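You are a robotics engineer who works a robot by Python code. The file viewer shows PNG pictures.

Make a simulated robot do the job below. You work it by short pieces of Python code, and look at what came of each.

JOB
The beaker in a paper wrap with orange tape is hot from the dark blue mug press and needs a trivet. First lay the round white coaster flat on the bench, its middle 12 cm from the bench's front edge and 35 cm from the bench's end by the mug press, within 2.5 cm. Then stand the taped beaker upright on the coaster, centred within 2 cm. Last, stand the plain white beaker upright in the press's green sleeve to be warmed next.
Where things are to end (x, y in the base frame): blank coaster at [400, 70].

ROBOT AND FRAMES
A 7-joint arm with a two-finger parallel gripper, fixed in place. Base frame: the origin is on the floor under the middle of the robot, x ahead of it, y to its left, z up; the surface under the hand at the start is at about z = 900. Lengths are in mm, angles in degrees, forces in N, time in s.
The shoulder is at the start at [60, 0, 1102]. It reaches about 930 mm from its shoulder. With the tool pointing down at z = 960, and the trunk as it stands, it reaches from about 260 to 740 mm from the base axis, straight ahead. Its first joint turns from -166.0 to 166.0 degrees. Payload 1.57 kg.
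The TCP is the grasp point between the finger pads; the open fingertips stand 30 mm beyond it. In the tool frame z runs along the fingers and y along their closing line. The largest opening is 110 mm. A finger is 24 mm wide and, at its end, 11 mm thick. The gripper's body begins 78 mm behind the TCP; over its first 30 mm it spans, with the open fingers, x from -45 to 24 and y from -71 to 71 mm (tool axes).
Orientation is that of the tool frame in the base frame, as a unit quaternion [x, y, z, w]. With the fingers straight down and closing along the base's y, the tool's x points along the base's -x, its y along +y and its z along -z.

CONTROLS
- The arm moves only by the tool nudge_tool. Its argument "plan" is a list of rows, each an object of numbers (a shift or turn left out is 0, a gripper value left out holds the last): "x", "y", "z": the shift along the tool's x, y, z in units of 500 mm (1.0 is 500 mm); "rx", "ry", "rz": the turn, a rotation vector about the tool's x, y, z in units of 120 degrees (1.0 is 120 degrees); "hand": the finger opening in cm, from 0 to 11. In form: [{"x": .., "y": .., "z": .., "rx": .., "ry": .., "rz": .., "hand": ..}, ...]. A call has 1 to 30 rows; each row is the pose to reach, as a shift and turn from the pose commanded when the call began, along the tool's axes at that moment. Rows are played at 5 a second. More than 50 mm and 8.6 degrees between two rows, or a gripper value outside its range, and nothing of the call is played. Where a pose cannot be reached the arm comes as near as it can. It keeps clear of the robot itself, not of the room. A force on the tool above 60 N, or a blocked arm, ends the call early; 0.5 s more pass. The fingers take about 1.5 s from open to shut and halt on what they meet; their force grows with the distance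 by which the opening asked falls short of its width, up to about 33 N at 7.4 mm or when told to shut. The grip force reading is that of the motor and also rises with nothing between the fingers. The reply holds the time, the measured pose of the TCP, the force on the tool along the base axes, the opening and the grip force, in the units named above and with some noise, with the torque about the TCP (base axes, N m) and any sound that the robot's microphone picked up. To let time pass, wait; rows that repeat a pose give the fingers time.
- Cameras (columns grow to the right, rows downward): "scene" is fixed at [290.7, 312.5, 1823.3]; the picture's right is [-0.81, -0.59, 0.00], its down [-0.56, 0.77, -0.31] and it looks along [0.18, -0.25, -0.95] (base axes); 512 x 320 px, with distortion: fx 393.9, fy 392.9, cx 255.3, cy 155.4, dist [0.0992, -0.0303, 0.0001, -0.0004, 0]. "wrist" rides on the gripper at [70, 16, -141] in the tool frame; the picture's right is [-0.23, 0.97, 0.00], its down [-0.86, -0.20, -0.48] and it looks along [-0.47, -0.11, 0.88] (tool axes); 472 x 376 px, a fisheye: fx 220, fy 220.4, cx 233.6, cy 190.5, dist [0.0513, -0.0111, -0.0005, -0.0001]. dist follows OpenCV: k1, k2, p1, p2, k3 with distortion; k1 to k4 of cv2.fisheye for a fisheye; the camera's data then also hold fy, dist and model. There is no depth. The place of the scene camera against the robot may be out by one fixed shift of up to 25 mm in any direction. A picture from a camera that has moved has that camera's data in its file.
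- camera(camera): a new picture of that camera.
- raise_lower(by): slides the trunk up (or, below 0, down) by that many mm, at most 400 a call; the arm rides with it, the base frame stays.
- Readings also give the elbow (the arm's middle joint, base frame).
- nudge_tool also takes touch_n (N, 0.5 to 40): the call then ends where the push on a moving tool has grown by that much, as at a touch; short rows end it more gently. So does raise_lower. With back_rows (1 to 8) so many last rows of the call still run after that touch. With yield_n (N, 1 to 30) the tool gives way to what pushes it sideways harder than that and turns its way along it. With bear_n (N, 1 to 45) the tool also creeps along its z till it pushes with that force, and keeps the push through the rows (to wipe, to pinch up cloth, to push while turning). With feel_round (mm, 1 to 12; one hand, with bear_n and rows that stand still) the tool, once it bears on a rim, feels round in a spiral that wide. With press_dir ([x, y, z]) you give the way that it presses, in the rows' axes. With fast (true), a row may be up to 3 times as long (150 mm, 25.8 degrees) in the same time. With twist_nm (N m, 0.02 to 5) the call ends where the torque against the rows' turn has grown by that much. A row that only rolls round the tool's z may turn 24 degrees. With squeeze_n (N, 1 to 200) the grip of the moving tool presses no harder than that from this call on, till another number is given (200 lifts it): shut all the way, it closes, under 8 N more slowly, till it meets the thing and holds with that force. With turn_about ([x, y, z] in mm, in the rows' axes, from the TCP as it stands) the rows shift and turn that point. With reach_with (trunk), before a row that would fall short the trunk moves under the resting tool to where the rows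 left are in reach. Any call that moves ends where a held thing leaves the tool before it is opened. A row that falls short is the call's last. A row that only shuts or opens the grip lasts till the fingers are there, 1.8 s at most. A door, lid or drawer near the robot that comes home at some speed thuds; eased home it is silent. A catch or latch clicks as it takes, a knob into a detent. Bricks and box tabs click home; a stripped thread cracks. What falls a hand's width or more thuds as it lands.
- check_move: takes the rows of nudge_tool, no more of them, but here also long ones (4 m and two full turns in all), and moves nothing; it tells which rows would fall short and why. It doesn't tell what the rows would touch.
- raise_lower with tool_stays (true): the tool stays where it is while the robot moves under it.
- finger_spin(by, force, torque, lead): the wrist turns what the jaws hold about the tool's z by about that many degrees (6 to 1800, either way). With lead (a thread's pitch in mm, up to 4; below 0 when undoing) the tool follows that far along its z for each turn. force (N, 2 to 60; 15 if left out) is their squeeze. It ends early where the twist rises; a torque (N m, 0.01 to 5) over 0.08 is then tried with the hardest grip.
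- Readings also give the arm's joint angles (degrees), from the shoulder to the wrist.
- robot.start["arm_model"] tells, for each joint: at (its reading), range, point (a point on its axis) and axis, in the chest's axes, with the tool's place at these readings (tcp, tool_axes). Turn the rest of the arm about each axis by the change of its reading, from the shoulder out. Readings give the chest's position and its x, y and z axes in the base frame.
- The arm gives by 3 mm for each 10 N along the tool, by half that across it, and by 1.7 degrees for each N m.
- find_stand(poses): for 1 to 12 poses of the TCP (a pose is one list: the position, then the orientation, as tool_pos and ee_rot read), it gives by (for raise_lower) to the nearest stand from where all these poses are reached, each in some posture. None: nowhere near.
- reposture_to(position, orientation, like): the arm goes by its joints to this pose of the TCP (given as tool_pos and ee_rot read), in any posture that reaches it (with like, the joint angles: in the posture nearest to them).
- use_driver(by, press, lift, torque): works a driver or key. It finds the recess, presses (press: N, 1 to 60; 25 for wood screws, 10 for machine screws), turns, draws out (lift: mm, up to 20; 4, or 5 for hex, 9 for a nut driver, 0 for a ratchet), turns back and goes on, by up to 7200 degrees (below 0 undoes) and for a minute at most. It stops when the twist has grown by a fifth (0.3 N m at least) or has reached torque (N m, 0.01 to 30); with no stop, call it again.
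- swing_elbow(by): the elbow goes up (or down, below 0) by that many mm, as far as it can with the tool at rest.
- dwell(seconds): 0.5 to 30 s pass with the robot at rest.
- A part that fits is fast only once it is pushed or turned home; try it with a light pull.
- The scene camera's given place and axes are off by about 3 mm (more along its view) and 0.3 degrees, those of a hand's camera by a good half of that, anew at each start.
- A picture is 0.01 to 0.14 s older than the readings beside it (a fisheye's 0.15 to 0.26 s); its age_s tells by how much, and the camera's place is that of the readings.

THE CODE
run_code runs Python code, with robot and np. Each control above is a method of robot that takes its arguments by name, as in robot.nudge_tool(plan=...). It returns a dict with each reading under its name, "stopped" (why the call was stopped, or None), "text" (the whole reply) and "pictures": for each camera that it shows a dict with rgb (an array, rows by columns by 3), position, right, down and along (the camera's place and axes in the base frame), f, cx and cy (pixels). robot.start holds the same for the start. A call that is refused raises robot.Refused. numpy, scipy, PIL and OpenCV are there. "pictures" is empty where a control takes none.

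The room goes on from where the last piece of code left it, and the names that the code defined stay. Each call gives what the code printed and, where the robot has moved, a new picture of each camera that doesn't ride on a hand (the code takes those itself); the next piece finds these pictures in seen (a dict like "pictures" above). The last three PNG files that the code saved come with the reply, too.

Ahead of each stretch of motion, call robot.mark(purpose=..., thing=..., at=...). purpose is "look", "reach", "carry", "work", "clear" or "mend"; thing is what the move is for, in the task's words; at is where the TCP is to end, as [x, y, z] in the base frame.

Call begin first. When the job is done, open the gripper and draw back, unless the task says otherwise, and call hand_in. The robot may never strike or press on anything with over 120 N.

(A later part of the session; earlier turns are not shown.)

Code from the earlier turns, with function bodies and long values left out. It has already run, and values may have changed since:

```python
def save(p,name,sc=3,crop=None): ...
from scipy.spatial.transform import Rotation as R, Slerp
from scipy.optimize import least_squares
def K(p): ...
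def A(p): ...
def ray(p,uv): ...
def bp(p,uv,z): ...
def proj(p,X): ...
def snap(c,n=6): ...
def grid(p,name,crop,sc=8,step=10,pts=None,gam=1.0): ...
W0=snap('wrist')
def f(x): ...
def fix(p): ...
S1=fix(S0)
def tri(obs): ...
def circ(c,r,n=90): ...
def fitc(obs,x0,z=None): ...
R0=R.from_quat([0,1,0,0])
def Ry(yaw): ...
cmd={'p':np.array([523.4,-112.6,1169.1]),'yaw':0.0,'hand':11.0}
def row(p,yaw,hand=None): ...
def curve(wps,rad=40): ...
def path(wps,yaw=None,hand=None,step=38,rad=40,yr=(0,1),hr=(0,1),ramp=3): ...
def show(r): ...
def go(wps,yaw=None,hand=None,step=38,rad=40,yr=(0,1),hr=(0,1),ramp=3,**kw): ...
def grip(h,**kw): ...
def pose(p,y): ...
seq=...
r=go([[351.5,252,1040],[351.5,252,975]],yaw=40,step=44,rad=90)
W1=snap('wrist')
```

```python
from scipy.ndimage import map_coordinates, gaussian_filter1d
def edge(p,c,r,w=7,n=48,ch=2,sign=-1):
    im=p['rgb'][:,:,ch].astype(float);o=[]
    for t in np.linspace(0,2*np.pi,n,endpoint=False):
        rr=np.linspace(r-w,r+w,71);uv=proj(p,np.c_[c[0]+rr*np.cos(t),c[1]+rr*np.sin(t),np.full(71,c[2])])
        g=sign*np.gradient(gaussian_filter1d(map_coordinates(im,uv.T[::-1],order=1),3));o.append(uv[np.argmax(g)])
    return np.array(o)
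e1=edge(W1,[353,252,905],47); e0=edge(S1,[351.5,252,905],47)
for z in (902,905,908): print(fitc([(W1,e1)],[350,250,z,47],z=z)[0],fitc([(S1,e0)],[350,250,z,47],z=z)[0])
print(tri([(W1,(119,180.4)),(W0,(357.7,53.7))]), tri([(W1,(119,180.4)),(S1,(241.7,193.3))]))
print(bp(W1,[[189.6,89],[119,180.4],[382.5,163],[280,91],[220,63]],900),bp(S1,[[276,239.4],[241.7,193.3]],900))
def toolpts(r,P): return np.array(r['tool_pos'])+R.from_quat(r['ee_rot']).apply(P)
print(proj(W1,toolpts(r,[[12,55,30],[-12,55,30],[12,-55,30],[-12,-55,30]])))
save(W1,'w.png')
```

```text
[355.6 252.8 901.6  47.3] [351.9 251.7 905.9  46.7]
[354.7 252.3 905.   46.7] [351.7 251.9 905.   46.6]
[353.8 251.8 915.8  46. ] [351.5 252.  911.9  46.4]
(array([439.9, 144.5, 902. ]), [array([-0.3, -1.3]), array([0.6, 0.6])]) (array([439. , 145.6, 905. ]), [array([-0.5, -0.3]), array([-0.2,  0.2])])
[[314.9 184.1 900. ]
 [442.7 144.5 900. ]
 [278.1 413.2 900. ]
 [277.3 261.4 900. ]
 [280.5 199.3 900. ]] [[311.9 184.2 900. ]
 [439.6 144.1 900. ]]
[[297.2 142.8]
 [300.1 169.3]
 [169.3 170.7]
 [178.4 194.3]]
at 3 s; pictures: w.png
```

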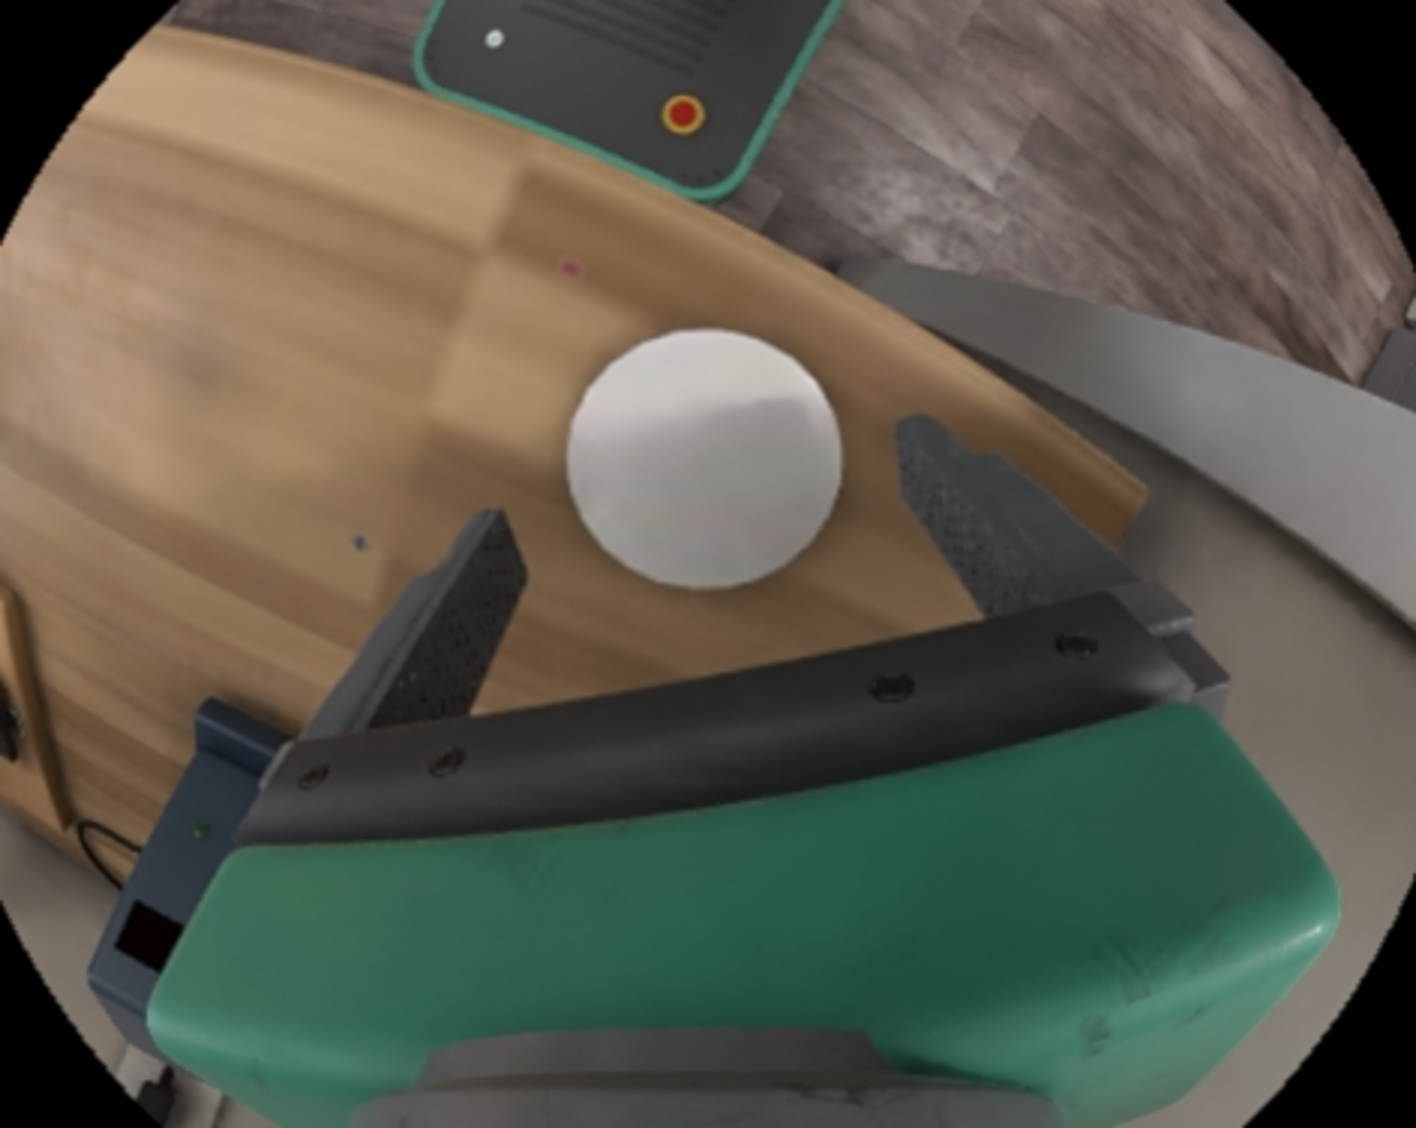

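```python
rows=[row([352.8,252.2,z],40) for z in (970,965,960,955,950,945,940,936,934,932.5,931.5,930.5,929.7,929,928.3)]
r=robot.nudge_tool(plan=rows,touch_n=2.5);print(r['text'])
W2=snap('wrist');save(W2,'w.png')
```

```text
time_s: 6.4
tool_pos: [353.8, 252.2, 930.2]
ee_rot: [-0.343, 0.939, -0.001, -0.001]
contact_force: [0.8, 0.6, 0.5]
torque: [-0.1, -0.05, -0.02]
finger_gap: 110.1
grip_force: 0.1
joint angles: [-40.6, -17.2, 49.6, 94.5, -0.1, 53.2, 0.5]
elbow: [109.7, 46.5, 1364.9]
joints allow a turn about the tool's z of: [170.0, -170.0]
trunk travel left (down, up): [-509.0, 81.0]
chest position: [0.1, -0.3, 1103.3]
chest axes: [[1.0, 0.0, 0.0], [0.0, 1.0, 0.0], [0.0, 0.0, 1.0]]
at 6 s; pictures: scene, w.png
```

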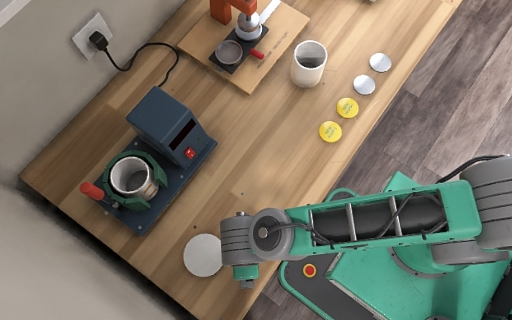

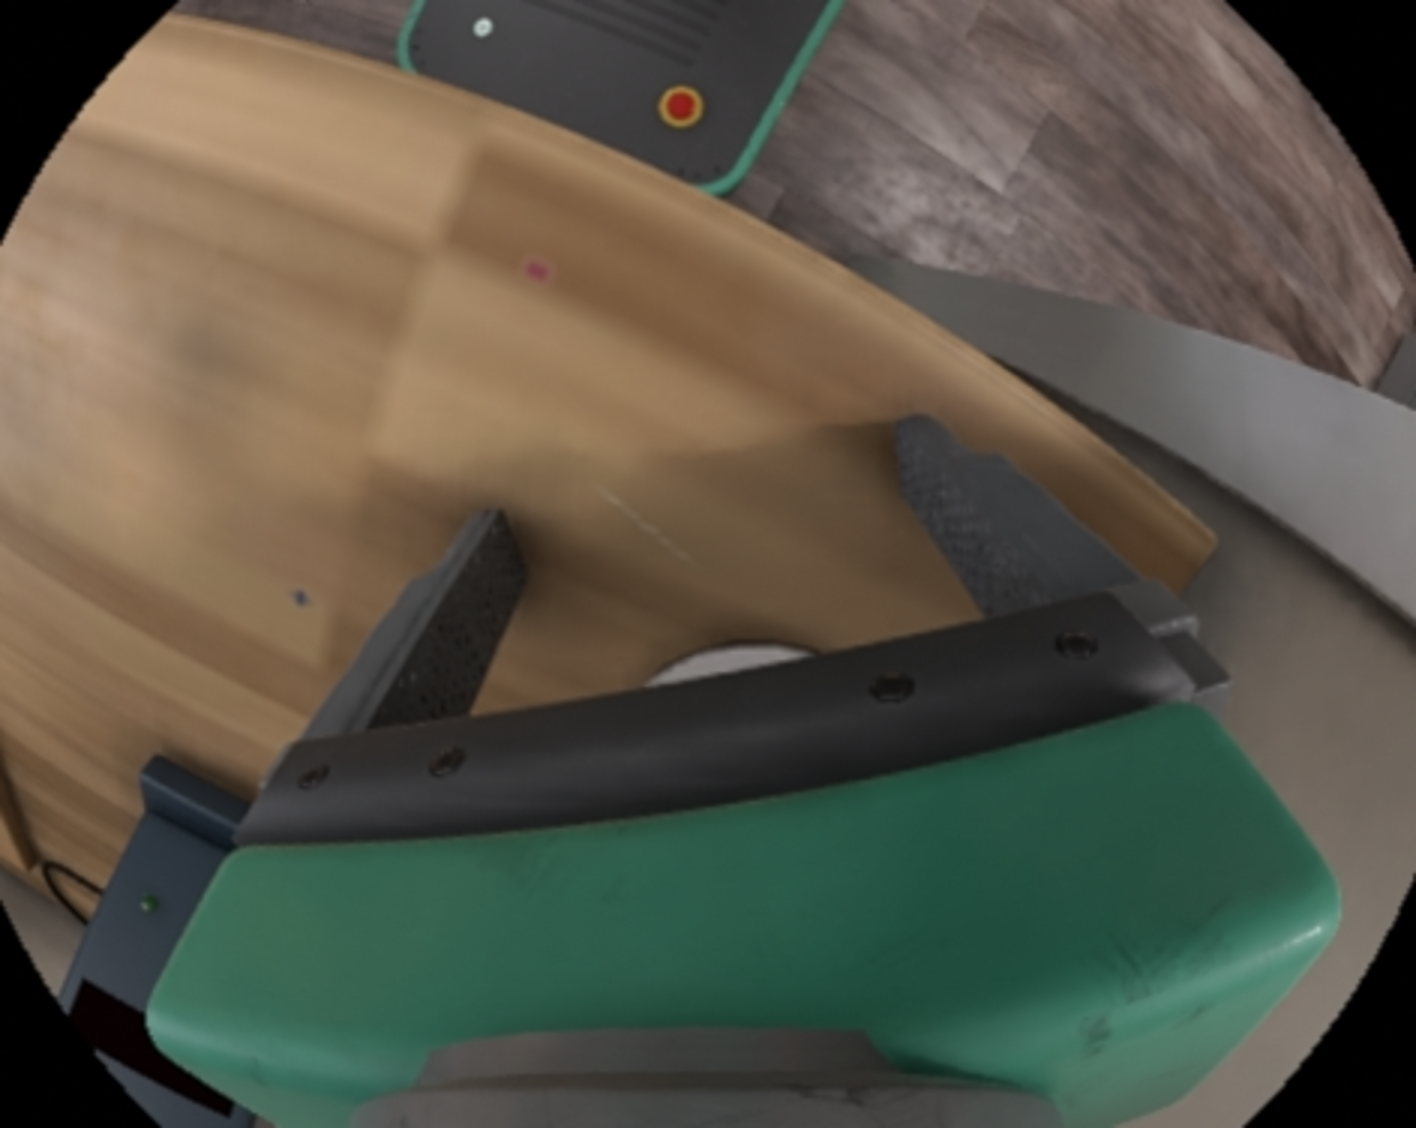

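```python
cmd['p']=np.array([352.8,252.2,928.3])
S2=fix(snap('scene'))
c=bp(S2,[[204.5,255]],905)[0];print(c)
e=edge(S2,c,47,w=10); e=e[e[:,0]<216]
x,res=fitc([(S2,e)],[c[0],c[1],905,47],z=905);print(x,res)
grid(S2,'a.png',(120,170,290,320),7,pts=proj(S2,circ([x[0],x[1],905],x[3])))
W2=snap('wrist')
grid(W2,'b.png',(100,60,400,280),4,step=20,pts=proj(W2,circ([x[0],x[1],905],x[3])))
print(tri([(W2,(99.8,198.8)),(W1,(119,180.4)),(W0,(357.7,53.7))]))
```

```text
[422.  306.8 905. ]
[423.9 306.4 905.   46.9] [-0.1  0.5  0.1 -0.1 -0.5  0.3 -0.6  0.2  0.1  0.1  0.1 -0.2 -0.3 -0.
  0.2 -0.1  0.1 -0.   0.1  0.3  0.4 -0.4 -0.2 -0.2  0.5 -0.3 -0.2 -0.4
  0.6  0.2 -0.1  0.1  0.1]
(array([440. , 144.8, 901.5]), [array([-0.5, -0.3]), array([ 0.1, -1.2]), array([0.7, 0.7])])
at 6 s; pictures: a.png, b.png
```

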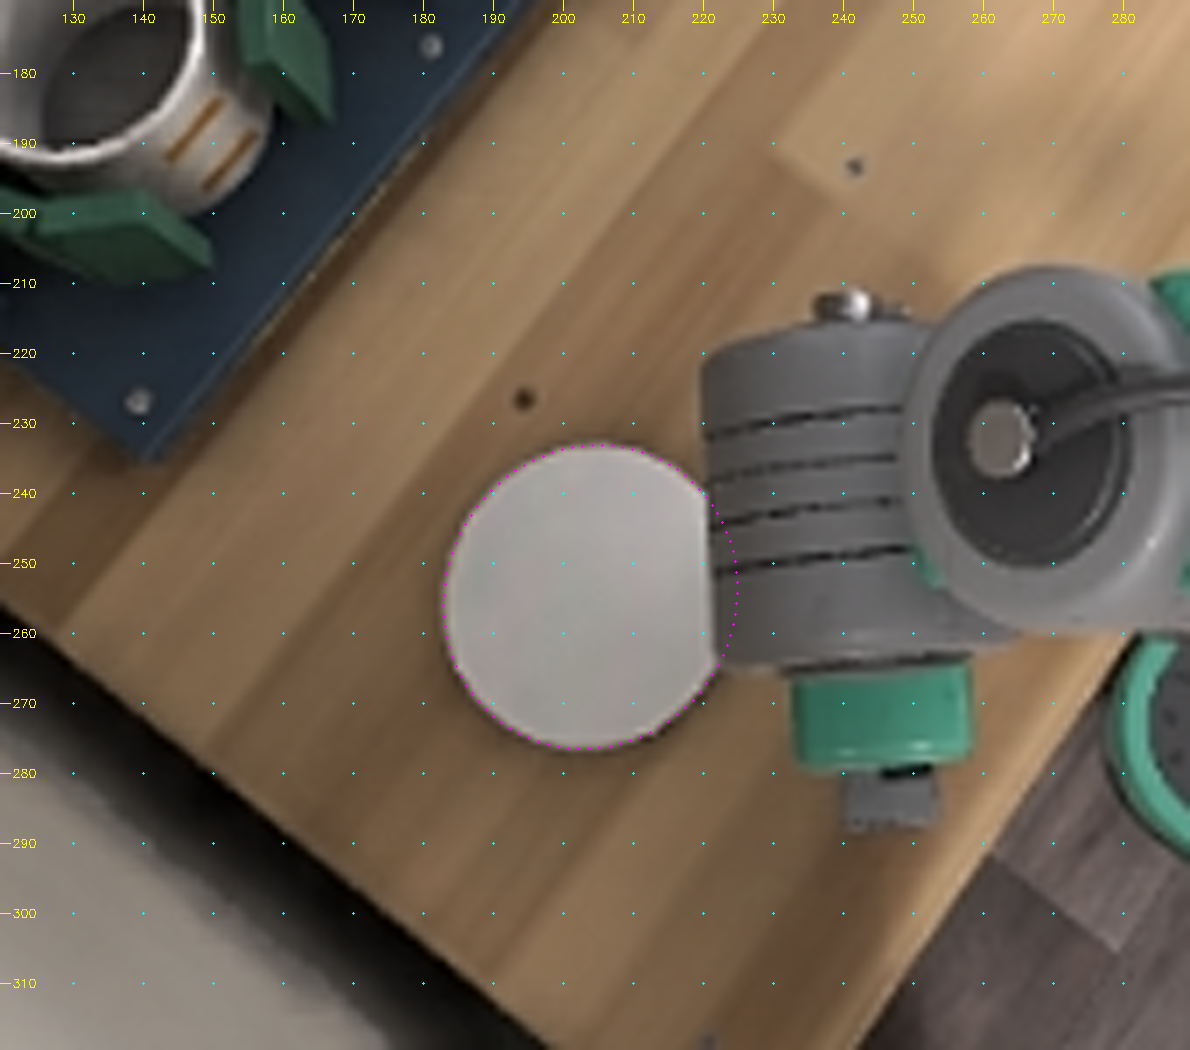

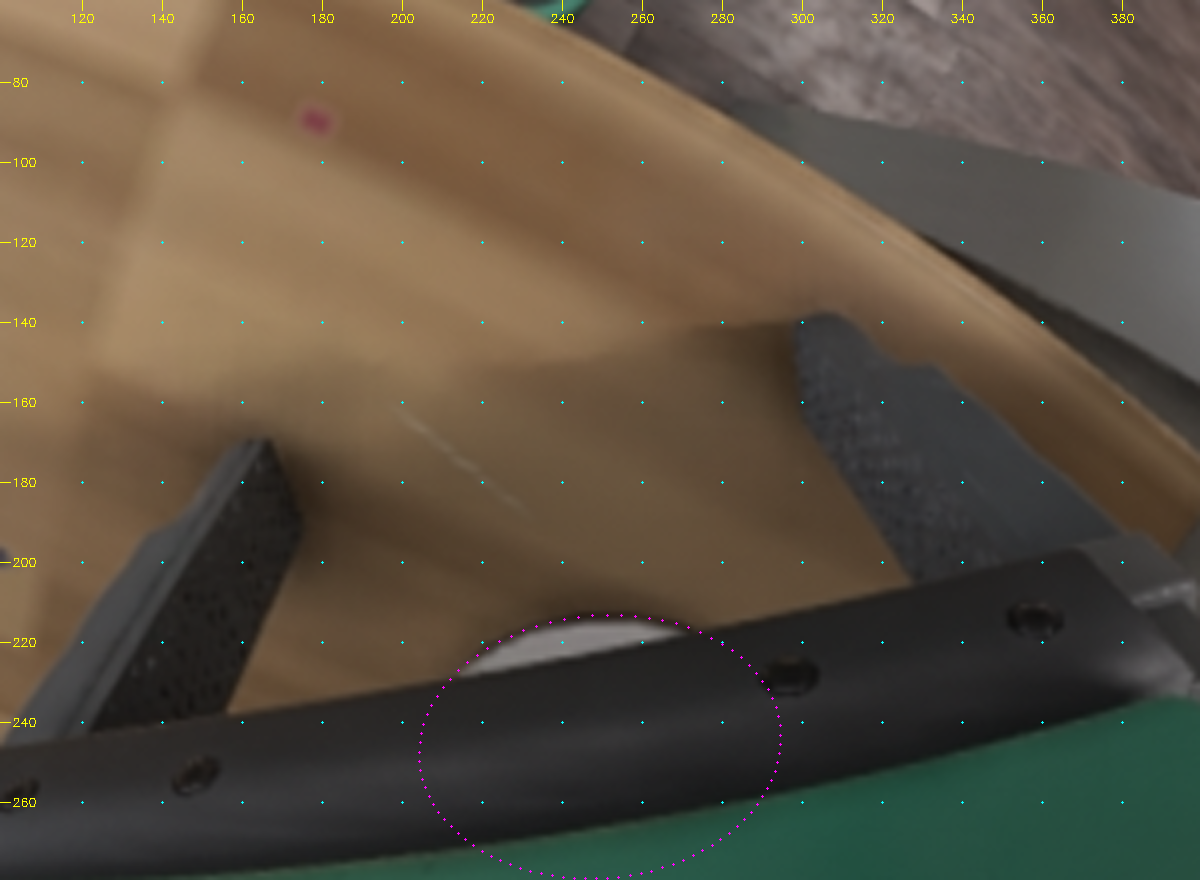

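```python
robot.mark(purpose='mend',thing='round white coaster',at=[425,306.7,931])
r=go([[355,254,950],[424.5,306.7,950],[424.5,306.7,933]],step=22,rad=18)
W3=snap('wrist')
e=edge(W3,[426,307,905],47,w=5)
for z in (903,905,907): print(fitc([(W3,e)],[425,307,z,47],z=z)[0])
grid(W3,'b.png',(100,60,400,280),4,step=20,pts=e)
```

```text
{'stopped': None, 'time_s': 8.3, 'tool_pos': [424.7, 306.9, 934.1], 'ee_rot': [-0.343, 0.939, 0.001, -0.002], 'contact_force': [0.4, 0.3, 0.0], 'torque': [0.04, 0.0, 0.0], 'finger_gap': 110.1, 'grip_force': 0.0, 'joint angles': [-40.0, 1.7, 44.8, 75.4, -0.2, 58.3, 0.0], 'elbow': [169.5, 92.9, 1340.3], 'chest position': [0.2, -0.1, 1103.3]} []
[425.6 306.1 903.   46.9]
[424.9 305.7 904.6  46.3]
[ 424.1  305.3 -141.7   45.8]
at 8 s; pictures: scene, b.png
```

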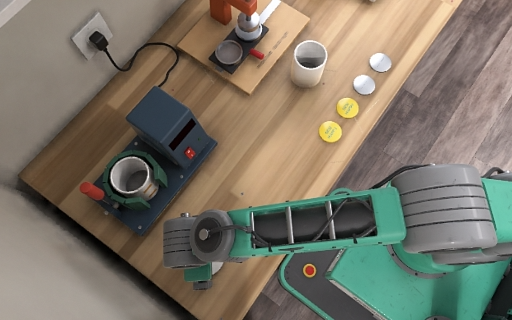

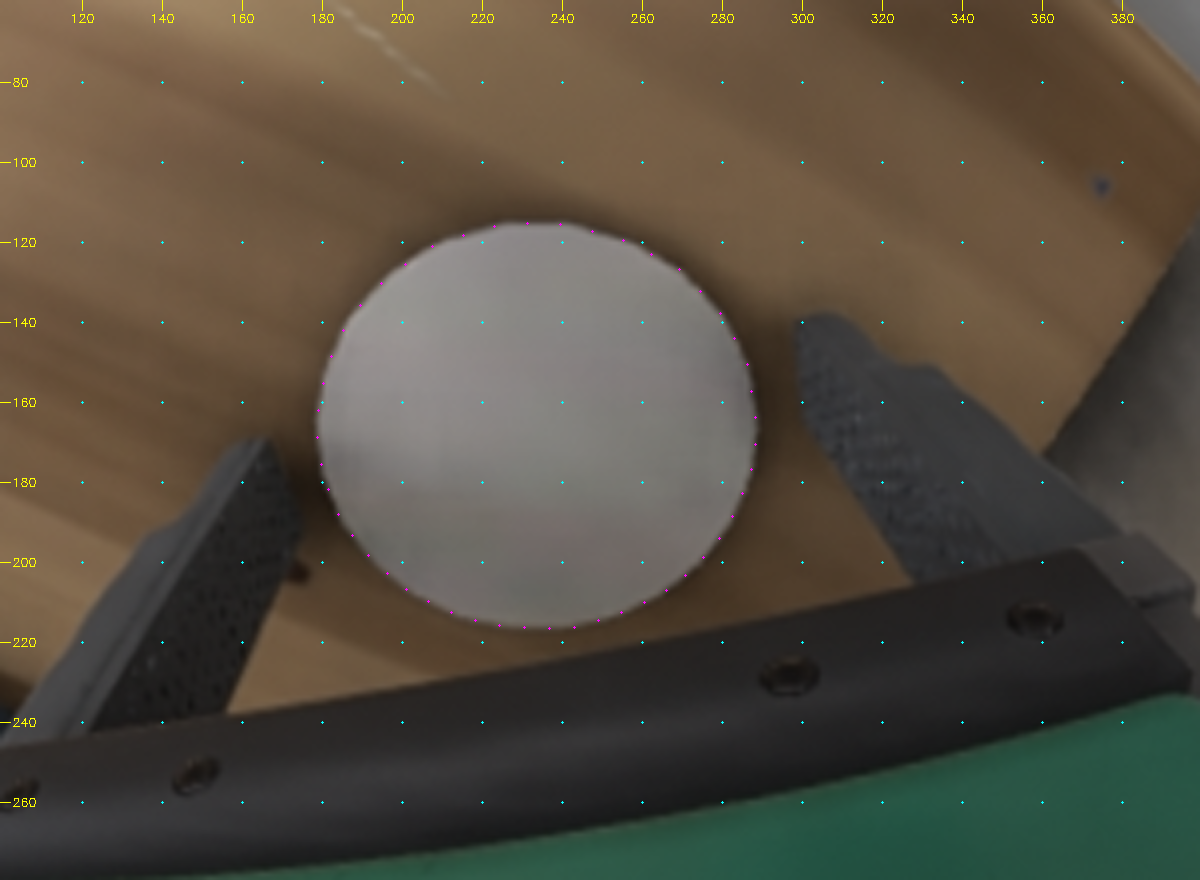

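```python
robot.mark(purpose='reach',thing='round white coaster',at=[425,306.4,930.4])
p=[424.8,306.3,929.2]
r=robot.nudge_tool(plan=[row([424.6,306.5,931],40,10.7),row(p,40,10.3),row(p,40,0)],squeeze_n=18);cmd['p']=np.array(p);cmd['hand']=0;print(r['text'])
W3=snap('wrist');grid(W3,'b.png',(100,60,400,280),4,step=20)
```

```text
time_s: 9.6
tool_pos: [425.2, 305.8, 930.1]
ee_rot: [-0.343, 0.939, 0.001, -0.001]
contact_force: [-0.4, -0.1, 0.8]
torque: [0.0, 0.04, 0.0]
finger_gap: 93.2
grip_force: 10.4
joint angles: [-39.9, 1.9, 45.0, 75.4, -0.2, 57.8, -0.1]
elbow: [172.6, 91.4, 1339.5]
joints allow a turn about the tool's z of: [170.0, -170.0]
trunk travel left (down, up): [-509.0, 81.0]
chest position: [0.1, -0.2, 1103.3]
chest axes: [[1.0, 0.0, 0.0], [0.0, 1.0, -0.0001], [0.0, 0.0001, 1.0]]
at 10 s; pictures: scene, b.png
```

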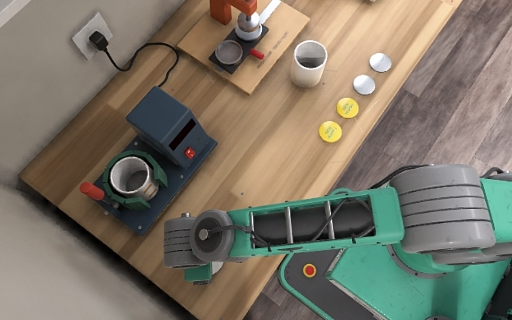

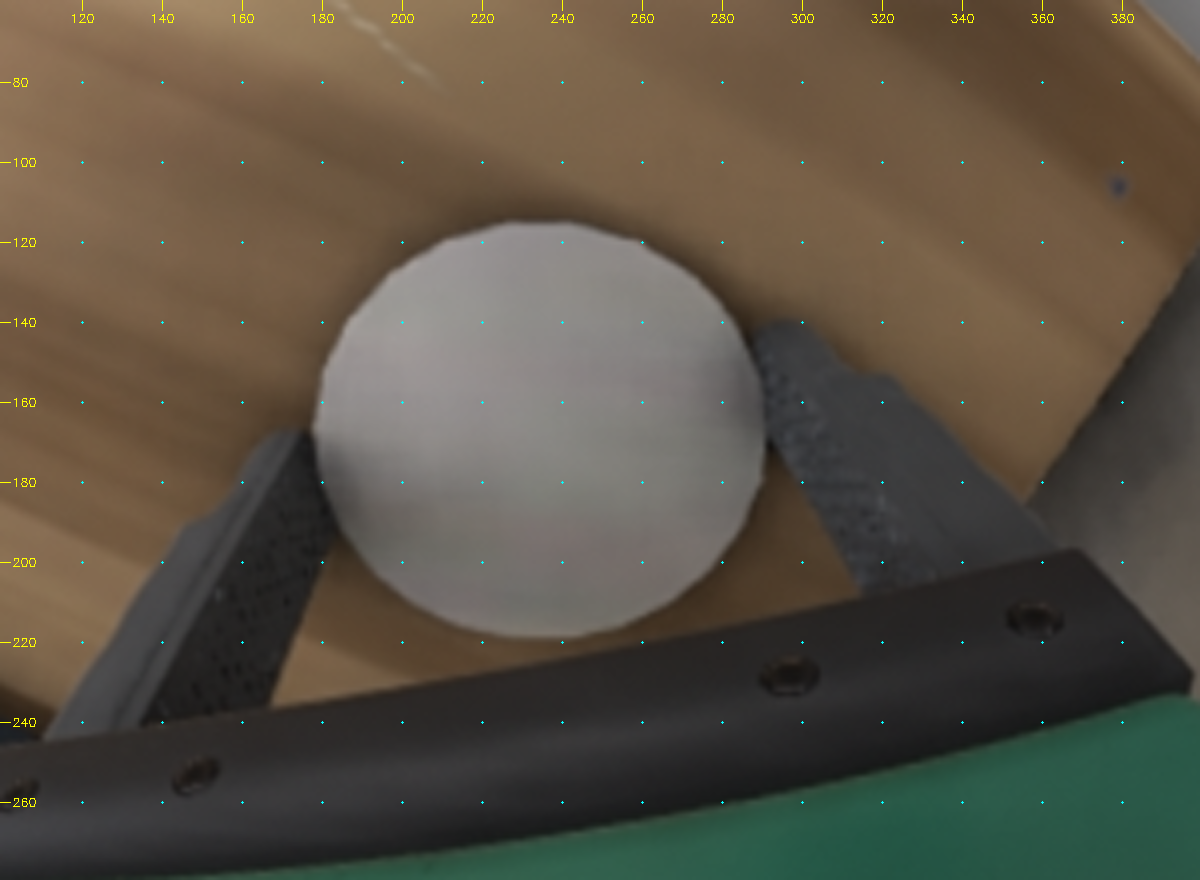

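```python
robot.mark(purpose='carry',thing='round white coaster',at=[400,70,930.5])
r=go([[424.8,306.3,962],[399.3,70,962],[399.3,70,934]],step=30,rad=26,ramp=4)
W4=snap('wrist');grid(W4,'b.png',(100,60,400,280),4,step=20)
e=edge(W4,[400,70,909],47,w=5);print(fitc([(W4,e)],[400,70,909,47],z=r['tool_pos'][2]-26)[0])
```

```text
{'stopped': None, 'time_s': 12.7, 'tool_pos': [400.0, 70.3, 934.9], 'ee_rot': [-0.343, 0.939, 0.001, -0.002], 'contact_force': [-0.1, -0.5, -0.1], 'torque': [-0.01, -0.07, 0.0], 'finger_gap': 93.1, 'grip_force': 16.2, 'joint angles': [-11.7, -25.0, 48.4, 103.7, 0.0, 53.2, -28.6], 'elbow': [87.4, 4.0, 1369.8], 'chest position': [-0.7, 0.2, 1101.7]} []
[398.8  69.8 909.   47.1]
at 13 s; pictures: scene, b.png
```

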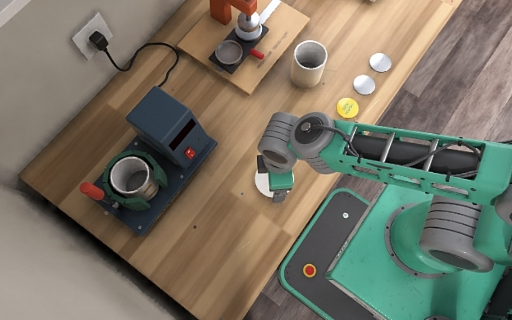

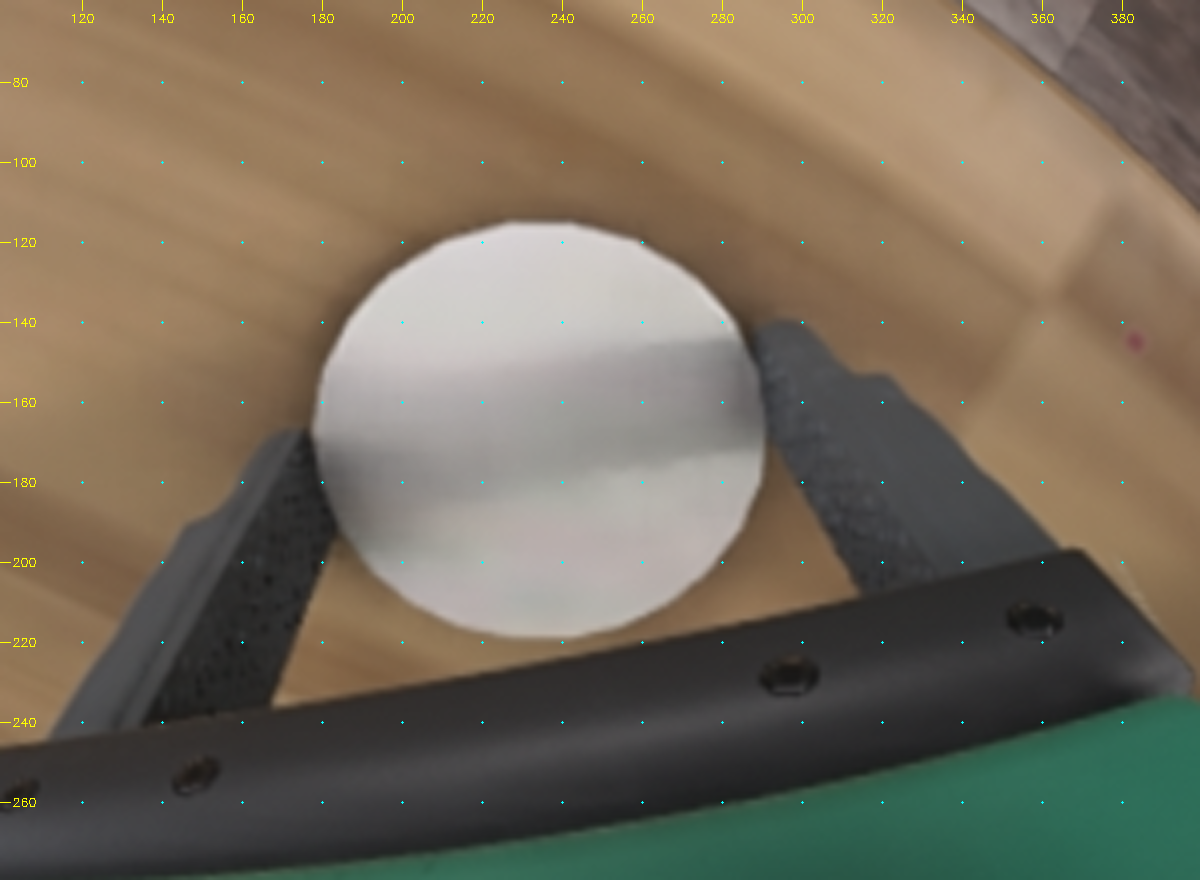

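```python
p=[399.5,70,929.2]
r=robot.nudge_tool(plan=[row([399.4,70,932],40),row([399.5,70,930.3],40),row(p,40)],touch_n=3);show(r)
cmd['p']=np.array(p if not r['stopped'] else r['tool_pos'])
robot.mark(purpose='clear',thing='round white coaster',at=[400,70,1000])
r=grip(10.6)
if r['finger_gap']>100:
    r=robot.raise_lower(by=70);print(r['text']);cmd['p']=cmd['p']+[0,0,70]
W4=snap('wrist');save(W4,'w.png',2)
seq=[([480,150,1080],70),([635.5,268,1075],90),([635.5,268,1034],90),([635.5,268,1145],90),([520,200,1140],80),([400,70,1018],70),([495,-211,1070],70),([495,-211,1012],70),([480,100,1140],80),([635.5,268,1140],90)]
print(robot.check_move(plan=[row(p,y) for p,y in seq])['text'])
```

```text
{'stopped': None, 'time_s': 13.6, 'tool_pos': [400.1, 70.8, 930.8], 'ee_rot': [-0.343, 0.939, 0.001, -0.002], 'contact_force': [-0.2, -0.5, -0.7], 'torque': [-0.01, -0.02, -0.01], 'finger_gap': 93.1, 'grip_force': 16.1, 'joint angles': [-11.7, -24.7, 48.7, 103.7, 0.0, 52.4, -28.5], 'elbow': [93.0, 6.0, 1370.3], 'chest position': [-0.7, 0.2, 1101.7]} []
{'stopped': None, 'time_s': 14.4, 'tool_pos': [400.1, 70.9, 930.7], 'ee_rot': [-0.343, 0.939, 0.001, -0.002], 'contact_force': [0.4, 0.6, -1.1], 'torque': [-0.03, 0.04, -0.03], 'finger_gap': 106.1, 'grip_force': 0.0, 'joint angles': [-11.7, -24.7, 48.7, 103.7, 0.0, 52.4, -28.5], 'elbow': [91.2, 10.3, 1367.8], 'chest position': [-0.7, 0.2, 1101.7]} []
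time_s: 16.0
tool_pos: [400.0, 70.3, 999.5]
ee_rot: [-0.343, 0.939, 0.001, -0.002]
contact_force: [-0.1, -0.6, 0.0]
torque: [-0.01, -0.02, 0.02]
finger_gap: 106.1
grip_force: 0.0
joint angles: [-11.6, -24.6, 48.5, 103.7, 0.0, 52.5, -28.6]
elbow: [94.0, 5.3, 1440.4]
trunk travel left (down, up): [-579.0, 11.0]
chest position: [0.6, -0.0, 1168.9]
chest axes: [[1.0, 0.0, 0.0], [0.0, 1.0, -0.0001], [0.0, 0.0001, 1.0]]
every row is in reach
at 16 s; pictures: scene, w.png
```

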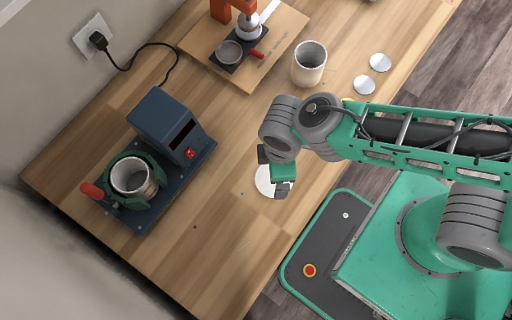

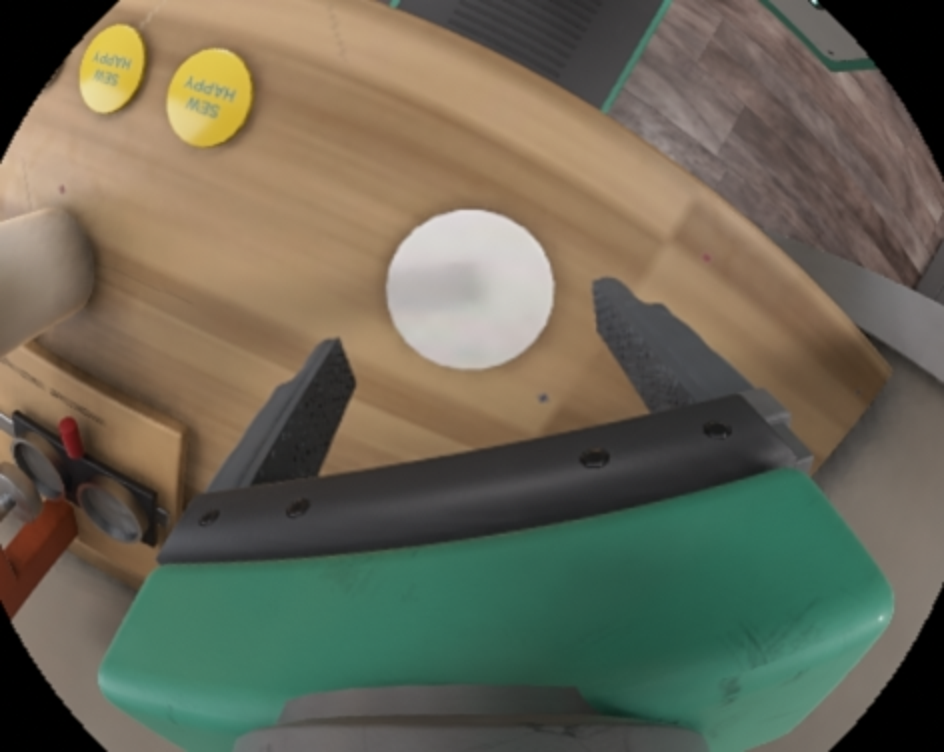

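```python
e=edge(W4,[400,70,904],47,w=6);print('coaster',fitc([(W4,e)],[400,70,904,47],z=904)[0])
robot.mark(purpose='reach',thing='taped beaker',at=[635.5,268,1035])
r=go([[490,215,1095],[635,268,1095],[635,268,1068]],yaw=90,hand=10.0,step=38,rad=[90,27],yr=(0,.75))
W5=snap('wrist')
grid(W5,'b.png',(80,30,400,280),4,step=20,pts=np.r_[proj(W5,circ([635.5,268,1017],40)),proj(W5,circ([635.5,268,1002],49))],gam=.7)
```

```text
coaster [400.   70.5 903.6  46.8]
{'stopped': None, 'time_s': 19.0, 'tool_pos': [635.3, 267.7, 1069.7], 'ee_rot': [-0.707, 0.707, 0.0, 0.001], 'contact_force': [0.5, 0.1, -0.4], 'torque': [0.0, 0.02, -0.02], 'finger_gap': 100.3, 'grip_force': 0.1, 'joint angles': [-24.9, 43.2, 19.1, 35.1, -0.1, 82.5, -65.0], 'elbow': [298.5, 110.0, 1322.9], 'chest position': [0.6, -0.0, 1168.8]} []
at 19 s; pictures: scene, b.png
```

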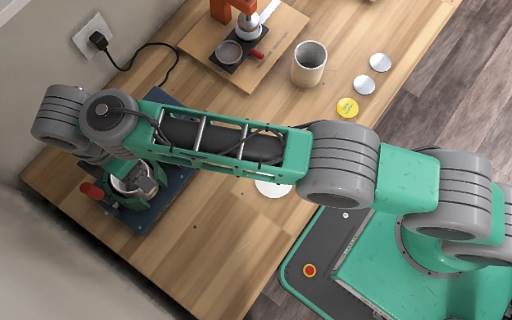

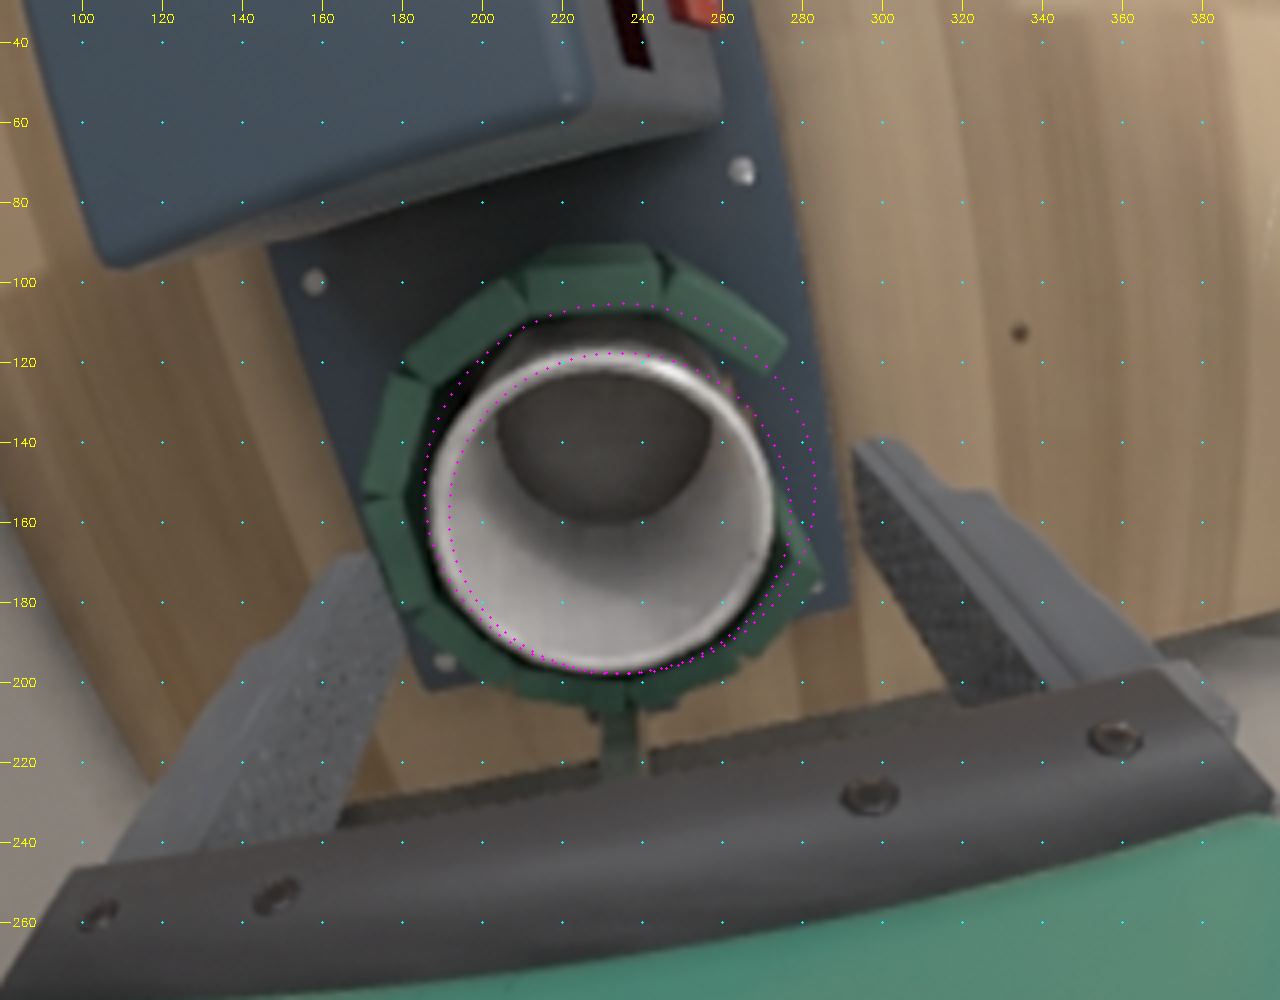

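```python
e5=edge(W5,[639.5,268,1017],40.5,w=3)
for z in (1014,1017,1020): print('rim',z,fitc([(W5,e5)],[639,268,z,40],z=z)[0])
so=[[206,98.5],[180,120],[170,153],[180,183],[246,93],[276.5,114.5]]
si=[[228,107.5],[198,116],[184,140],[184.5,167],[258,114.5]]
for z in (998,1002,1006): print('sleeve',z,fitc([(W5,so)],[639,268,z,60],z=z)[0],fitc([(W5,si)],[639,268,z,60],z=z)[0])
for n,a,b in [('screw mid',(181.2,176.2),(264.8,72)),('screw back',(135.4,143),(158,99.8)),('tip in',(154.3,179),(270.7,123)),('tip out',(159,179),(276.3,114.8)),('joint',(132.3,152),(184,123.5)),('joint2',(146.3,154.5),(209,102.5)),('joint3',(117.5,156.5),(175.5,153.7)),('box',(160.5,142),(222,54))]:
    print(n,*tri([(S1,a),(W5,b)]))
print(bp(W5,[[334.4,112.6]],900),bp(S1,[[194.4,226.5]],900),bp(W0,[[408.5,72.5]],900))
print(tri([(W0,(390.3,120.6)),(W5,(264.8,72))]),tri([(W0,(433,137)),(W5,(276.3,114.8))]))
S5=fix(snap('scene'));grid(S5,'a.png',(20,75,190,245),7,gam=.7)
```

```text
rim 1014 [ 639.8  267.3 1014.    40.6]
rim 1017 [ 639.4  266.2 1014.7   40. ]
rim 1020 [ 639.1  265.2 -213.8   39.3]
sleeve 998 [639.8 269.6 969.7  62.7] [640.4 268.4 998.   49.2]
sleeve 1002 [639.4 268.2 998.4  61.5] [ 640.   267.1 1002.    48.3]
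sleeve 1006 [ 639.1  266.9 1003.6   60.3] [ 639.6  265.7 1006.    47.4]
screw mid [578.9 196.4 911.6] [array([ 0.2, -0.1]), array([-0. ,  0.4])]
screw back [729.9 195.4 895.2] [array([-0.2,  0.1]), array([ 0.2, -0.4])]
tip in [594.1 244.5 998. ] [array([-0.1,  0.1]), array([ 0.1, -0.2])]
tip out [587.  238.3 995.1] [array([-0.,  0.]), array([ 0. , -0.1])]
joint [676.9 225.8 990.4] [array([-0.6,  0. ]), array([ 0.7, -1.1])]
joint2 [647.5 212.2 991.1] [array([-0.3,  0.1]), array([ 0.2, -0.7])]
joint3 [692.6 252.5 998. ] [array([-0.8, -0.2]), array([ 1.2, -1. ])]
box [ 623.6  176.4 1032.7] [array([ 0.2, -0.2]), array([0.1, 0.8])]
[[485.8 268.3 900. ]] [[481.3 270.8 900. ]] [[479.9 271.5 900. ]]
(array([577.2, 197.5, 921. ]), [array([-0.7,  1.4]), array([2.4, 0.8])]) (array([ 588.1,  236.2, 1010.1]), [array([-0.4,  0.6]), array([1.4, 0.6])])
at 19 s; pictures: a.png
```

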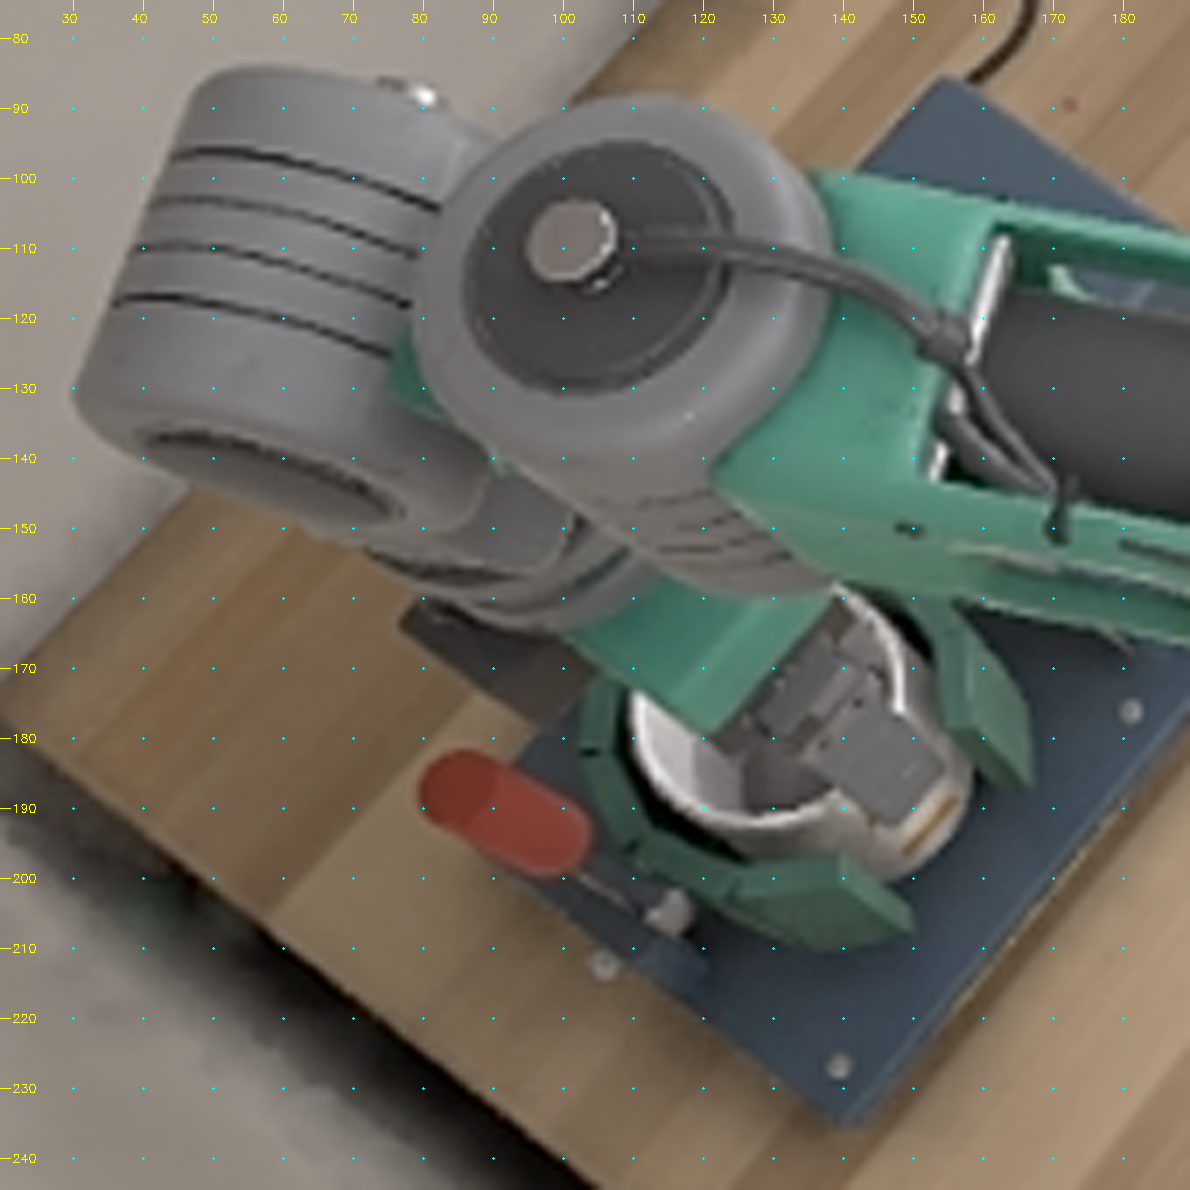

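```python
def corr(p,x):
    q=dict(p);M=A(p);q['position']=np.array(p['position'])+x[:3]@M
    M2=R.from_rotvec(x[3:6],degrees=True).as_matrix()@M;q['right'],q['down'],q['along']=M2;return q
P={'S':S1,'0':W0,'1':W1,'2':W2,'3':W3,'4':W4,'5':W5}
F={'blue':(900,{'S':(241.7,193.3),'0':(357.7,53.7),'1':(119,180.4),'2':(99.8,198.8),'4':(271.3,198.8)}),
'brown':(900,{'S':(194.4,226.5),'0':(408.5,72.5),'5':(334.4,112.6)}),
'redA':(900,{'S':(323,83.3),'0':(169.6,90.7),'4':(30.8,94.3)}),
'redB':(900,{'S':(276,239.4),'1':(189.6,89),'2':(178.6,89.8),'4':(353,128.5)}),
'blueC':(900,{'S':(220.7,318.7),'3':(379,106.3)}),
'y1':(None,{'S':(330,131.5),'0':(213,28.5),'4':(104.5,48.3)}),
'b4':(904,{'S':(380,62),'0':(95,73)}),
'screw':(None,{'S':(181.2,176.2),'0':(390.3,120.6),'5':(264.8,72)}),
'screwE':(None,{'S':(139.4,226.8),'0':(437,115),'5':(282.8,176)}),
'tipout':(None,{'S':(159,179),'0':(432,137.5),'5':(276.3,114.8)}),
'box':(None,{'S':(160.5,142),'0':(422.5,165.5),'5':(224,55)})}
names=list(F);X0=np.array([tri([(P[k],uv) for k,uv in F[n][1].items()])[0] for n in names])
eS=edge(S1,[635.5,268,1017],40,w=3)[list(range(0,13))+list(range(36,48))]
e3=edge(W3,[424.5,305.8,904],47,w=4); e4=edge(W4,[400,70,904],47,w=6)
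def res(x):
    Q={k:corr(p,x[6:12] if k=='S' else x[:6]) for k,p in P.items()};o=[x[:3]/2,x[3:6]/.2,x[6:9]/10,x[9:12]/.3]
    X=x[20:].reshape(-1,3)
    for n,Xi in zip(names,X):
        if F[n][0]: o.append([(Xi[2]-F[n][0])/(.3 if F[n][0]==900 else 3)])
        for k,uv in F[n][1].items(): o.append((proj(Q[k],Xi)[0]-uv)/(.4 if n not in('box','tipout','y1') else 1))
    c=x[12:16]
    for k,e,sg in(('5',e5[::4],.4),('S',eS[::3],1)):
        B=bp(Q[k],e,c[2]);o.append((np.hypot(*(B[:,:2]-c[:2]).T)-c[3])/sg)
    B=bp(Q['0'],[[447,142],[454.7,153],[438,178.5],[429,167],[434,151],[450,169]],c[2]);o.append((np.hypot(*(B[:,:2]-c[:2]).T)-c[3]+2.2)/1.5)
    c=x[16:20];B=bp(Q['3'],e3[::6],c[2]);o.append((np.hypot(*(B[:,:2]-c[:2]).T)-c[3])/.5);o.append([(c[2]-904)/1.5,((c[:2]-[425.2,305.8])@[-np.sin(.7),np.cos(.7)])/.4])
    return np.concatenate(o)
b=least_squares(res,np.r_[np.zeros(12),638,268,1016,40,425,306,904,47,X0.ravel()],loss='soft_l1');x=b.x
with np.printoptions(precision=2): print(x[:6],x[6:12],'rim',x[12:16],'coaster',x[16:20],np.std(b.fun))
for n,Xi in zip(names,x[20:].reshape(-1,3)): print(n,Xi)
CW,CS=x[:6],x[6:12]
W5c=corr(W5,CW);S1c=corr(S1,CS)
print('sleeve',fitc([(W5c,so),(S1c,[[132.5,149.5],[116.5,154.5],[105.5,167],[102.5,182],[108.5,196.5],[147.5,152.5]])],[639,268,1000,60]))
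print('plain',fitc([(S1c,[[310,40.5],[294.6,53],[310,68.3],[326,55]]),(corr(W0,CW),[[142.3,124],[166,102.5],[191.4,127],[169,152],[150.5,144.5],[183.5,109]])],[490,-200,995,40])[0])
```

```text
[ 0.54  1.46  0.44  0.14  0.13 -0.36] [-1.1  -3.16 -2.73  0.11  0.11 -0.23] rim [ 639.82  268.19 1017.73   40.04] coaster [427.56 308.19 903.66  47.35] 0.6055598924057162
blue [443.  145.1 900. ]
brown [485.4 271.9 900. ]
redA [ 444.8 -215.2  900. ]
redB [315.2 185.8 900.1]
blueC [316.1 390.3 900. ]
y1 [ 358.  -111.2  900.1]
b4 [ 357.6 -350.1  904.5]
screw [579.7 198.6 921.9]
screwE [580.7 344.7 922. ]
tipout [ 588.9  238.5 1006.6]
box [ 621.8  180.1 1046.1]
sleeve (array([ 639.2,  268.6, 1005.7,   60.3]), array([-0.6, -0.7,  0.2,  1. ,  1.5, -1.1, -0.2,  0.2, -0.7, -0.7,  0.6,
        0.5]))
plain [ 497.  -210.5  994.9   37.9]
at 19 s; pictures: none, as the robot has not moved
```

```python
robot.mark(purpose='reach',thing='taped beaker',at=[639.5,268,1036.3])
p=np.array([639.2,268.1,1034.8]);a=cmd['p'].copy()
rows=[row([*(a[:2]+(p[:2]-a[:2])*min(1,s*2)),a[2]+(p[2]-a[2])*s],90,10-.6*s) for s in (.13,.28,.43,.58,.72,.84,.92,.97,1)]
r=robot.nudge_tool(plan=rows,touch_n=3);show(r);cmd['p']=p if not r['stopped'] else np.array(r['tool_pos']);cmd['hand']=9.4
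W6=corr(snap('wrist'),CW)
e6=edge(W6,[639.5,268,1017],40.2,w=2.5)
for z in (1015,1017,1019): print('rim',z,fitc([(W6,e6)],[639,268,z,40],z=z)[0])
print(fitc([(W6,e6),(W5c,e5)],[639,268,1017,40])[0])
grid(W6,'b.png',(80,30,400,280),4,step=20,pts=e6,gam=.7)
```

```text
{'stopped': "stopped in row 9: the force on the tool changed by as much as was asked; the commanded pose now lies on the row's line, as far along as the tool got", 'time_s': 21.5, 'tool_pos': [639.9, 268.9, 1038.9], 'ee_rot': [-0.707, 0.707, 0.0, 0.001], 'contact_force': [0.5, 0.4, 1.1], 'torque': [-0.05, -0.01, -0.01], 'finger_gap': 95.4, 'grip_force': 0.1, 'joint angles': [-24.9, 44.8, 20.3, 35.5, 0.2, 79.3, -65.4], 'elbow': [300.6, 110.2, 1312.6], 'chest position': [0.6, -0.0, 1168.8]} []
rim 1015 [ 639.3  268.4 1012.6   40.6]
rim 1017 [ 639.1  267.5 1017.    40.1]
rim 1019 [ 638.9  266.6 1019.    39.6]
[ 640.   270.4 1010.8   41.5]
at 22 s; pictures: scene, b.png
```

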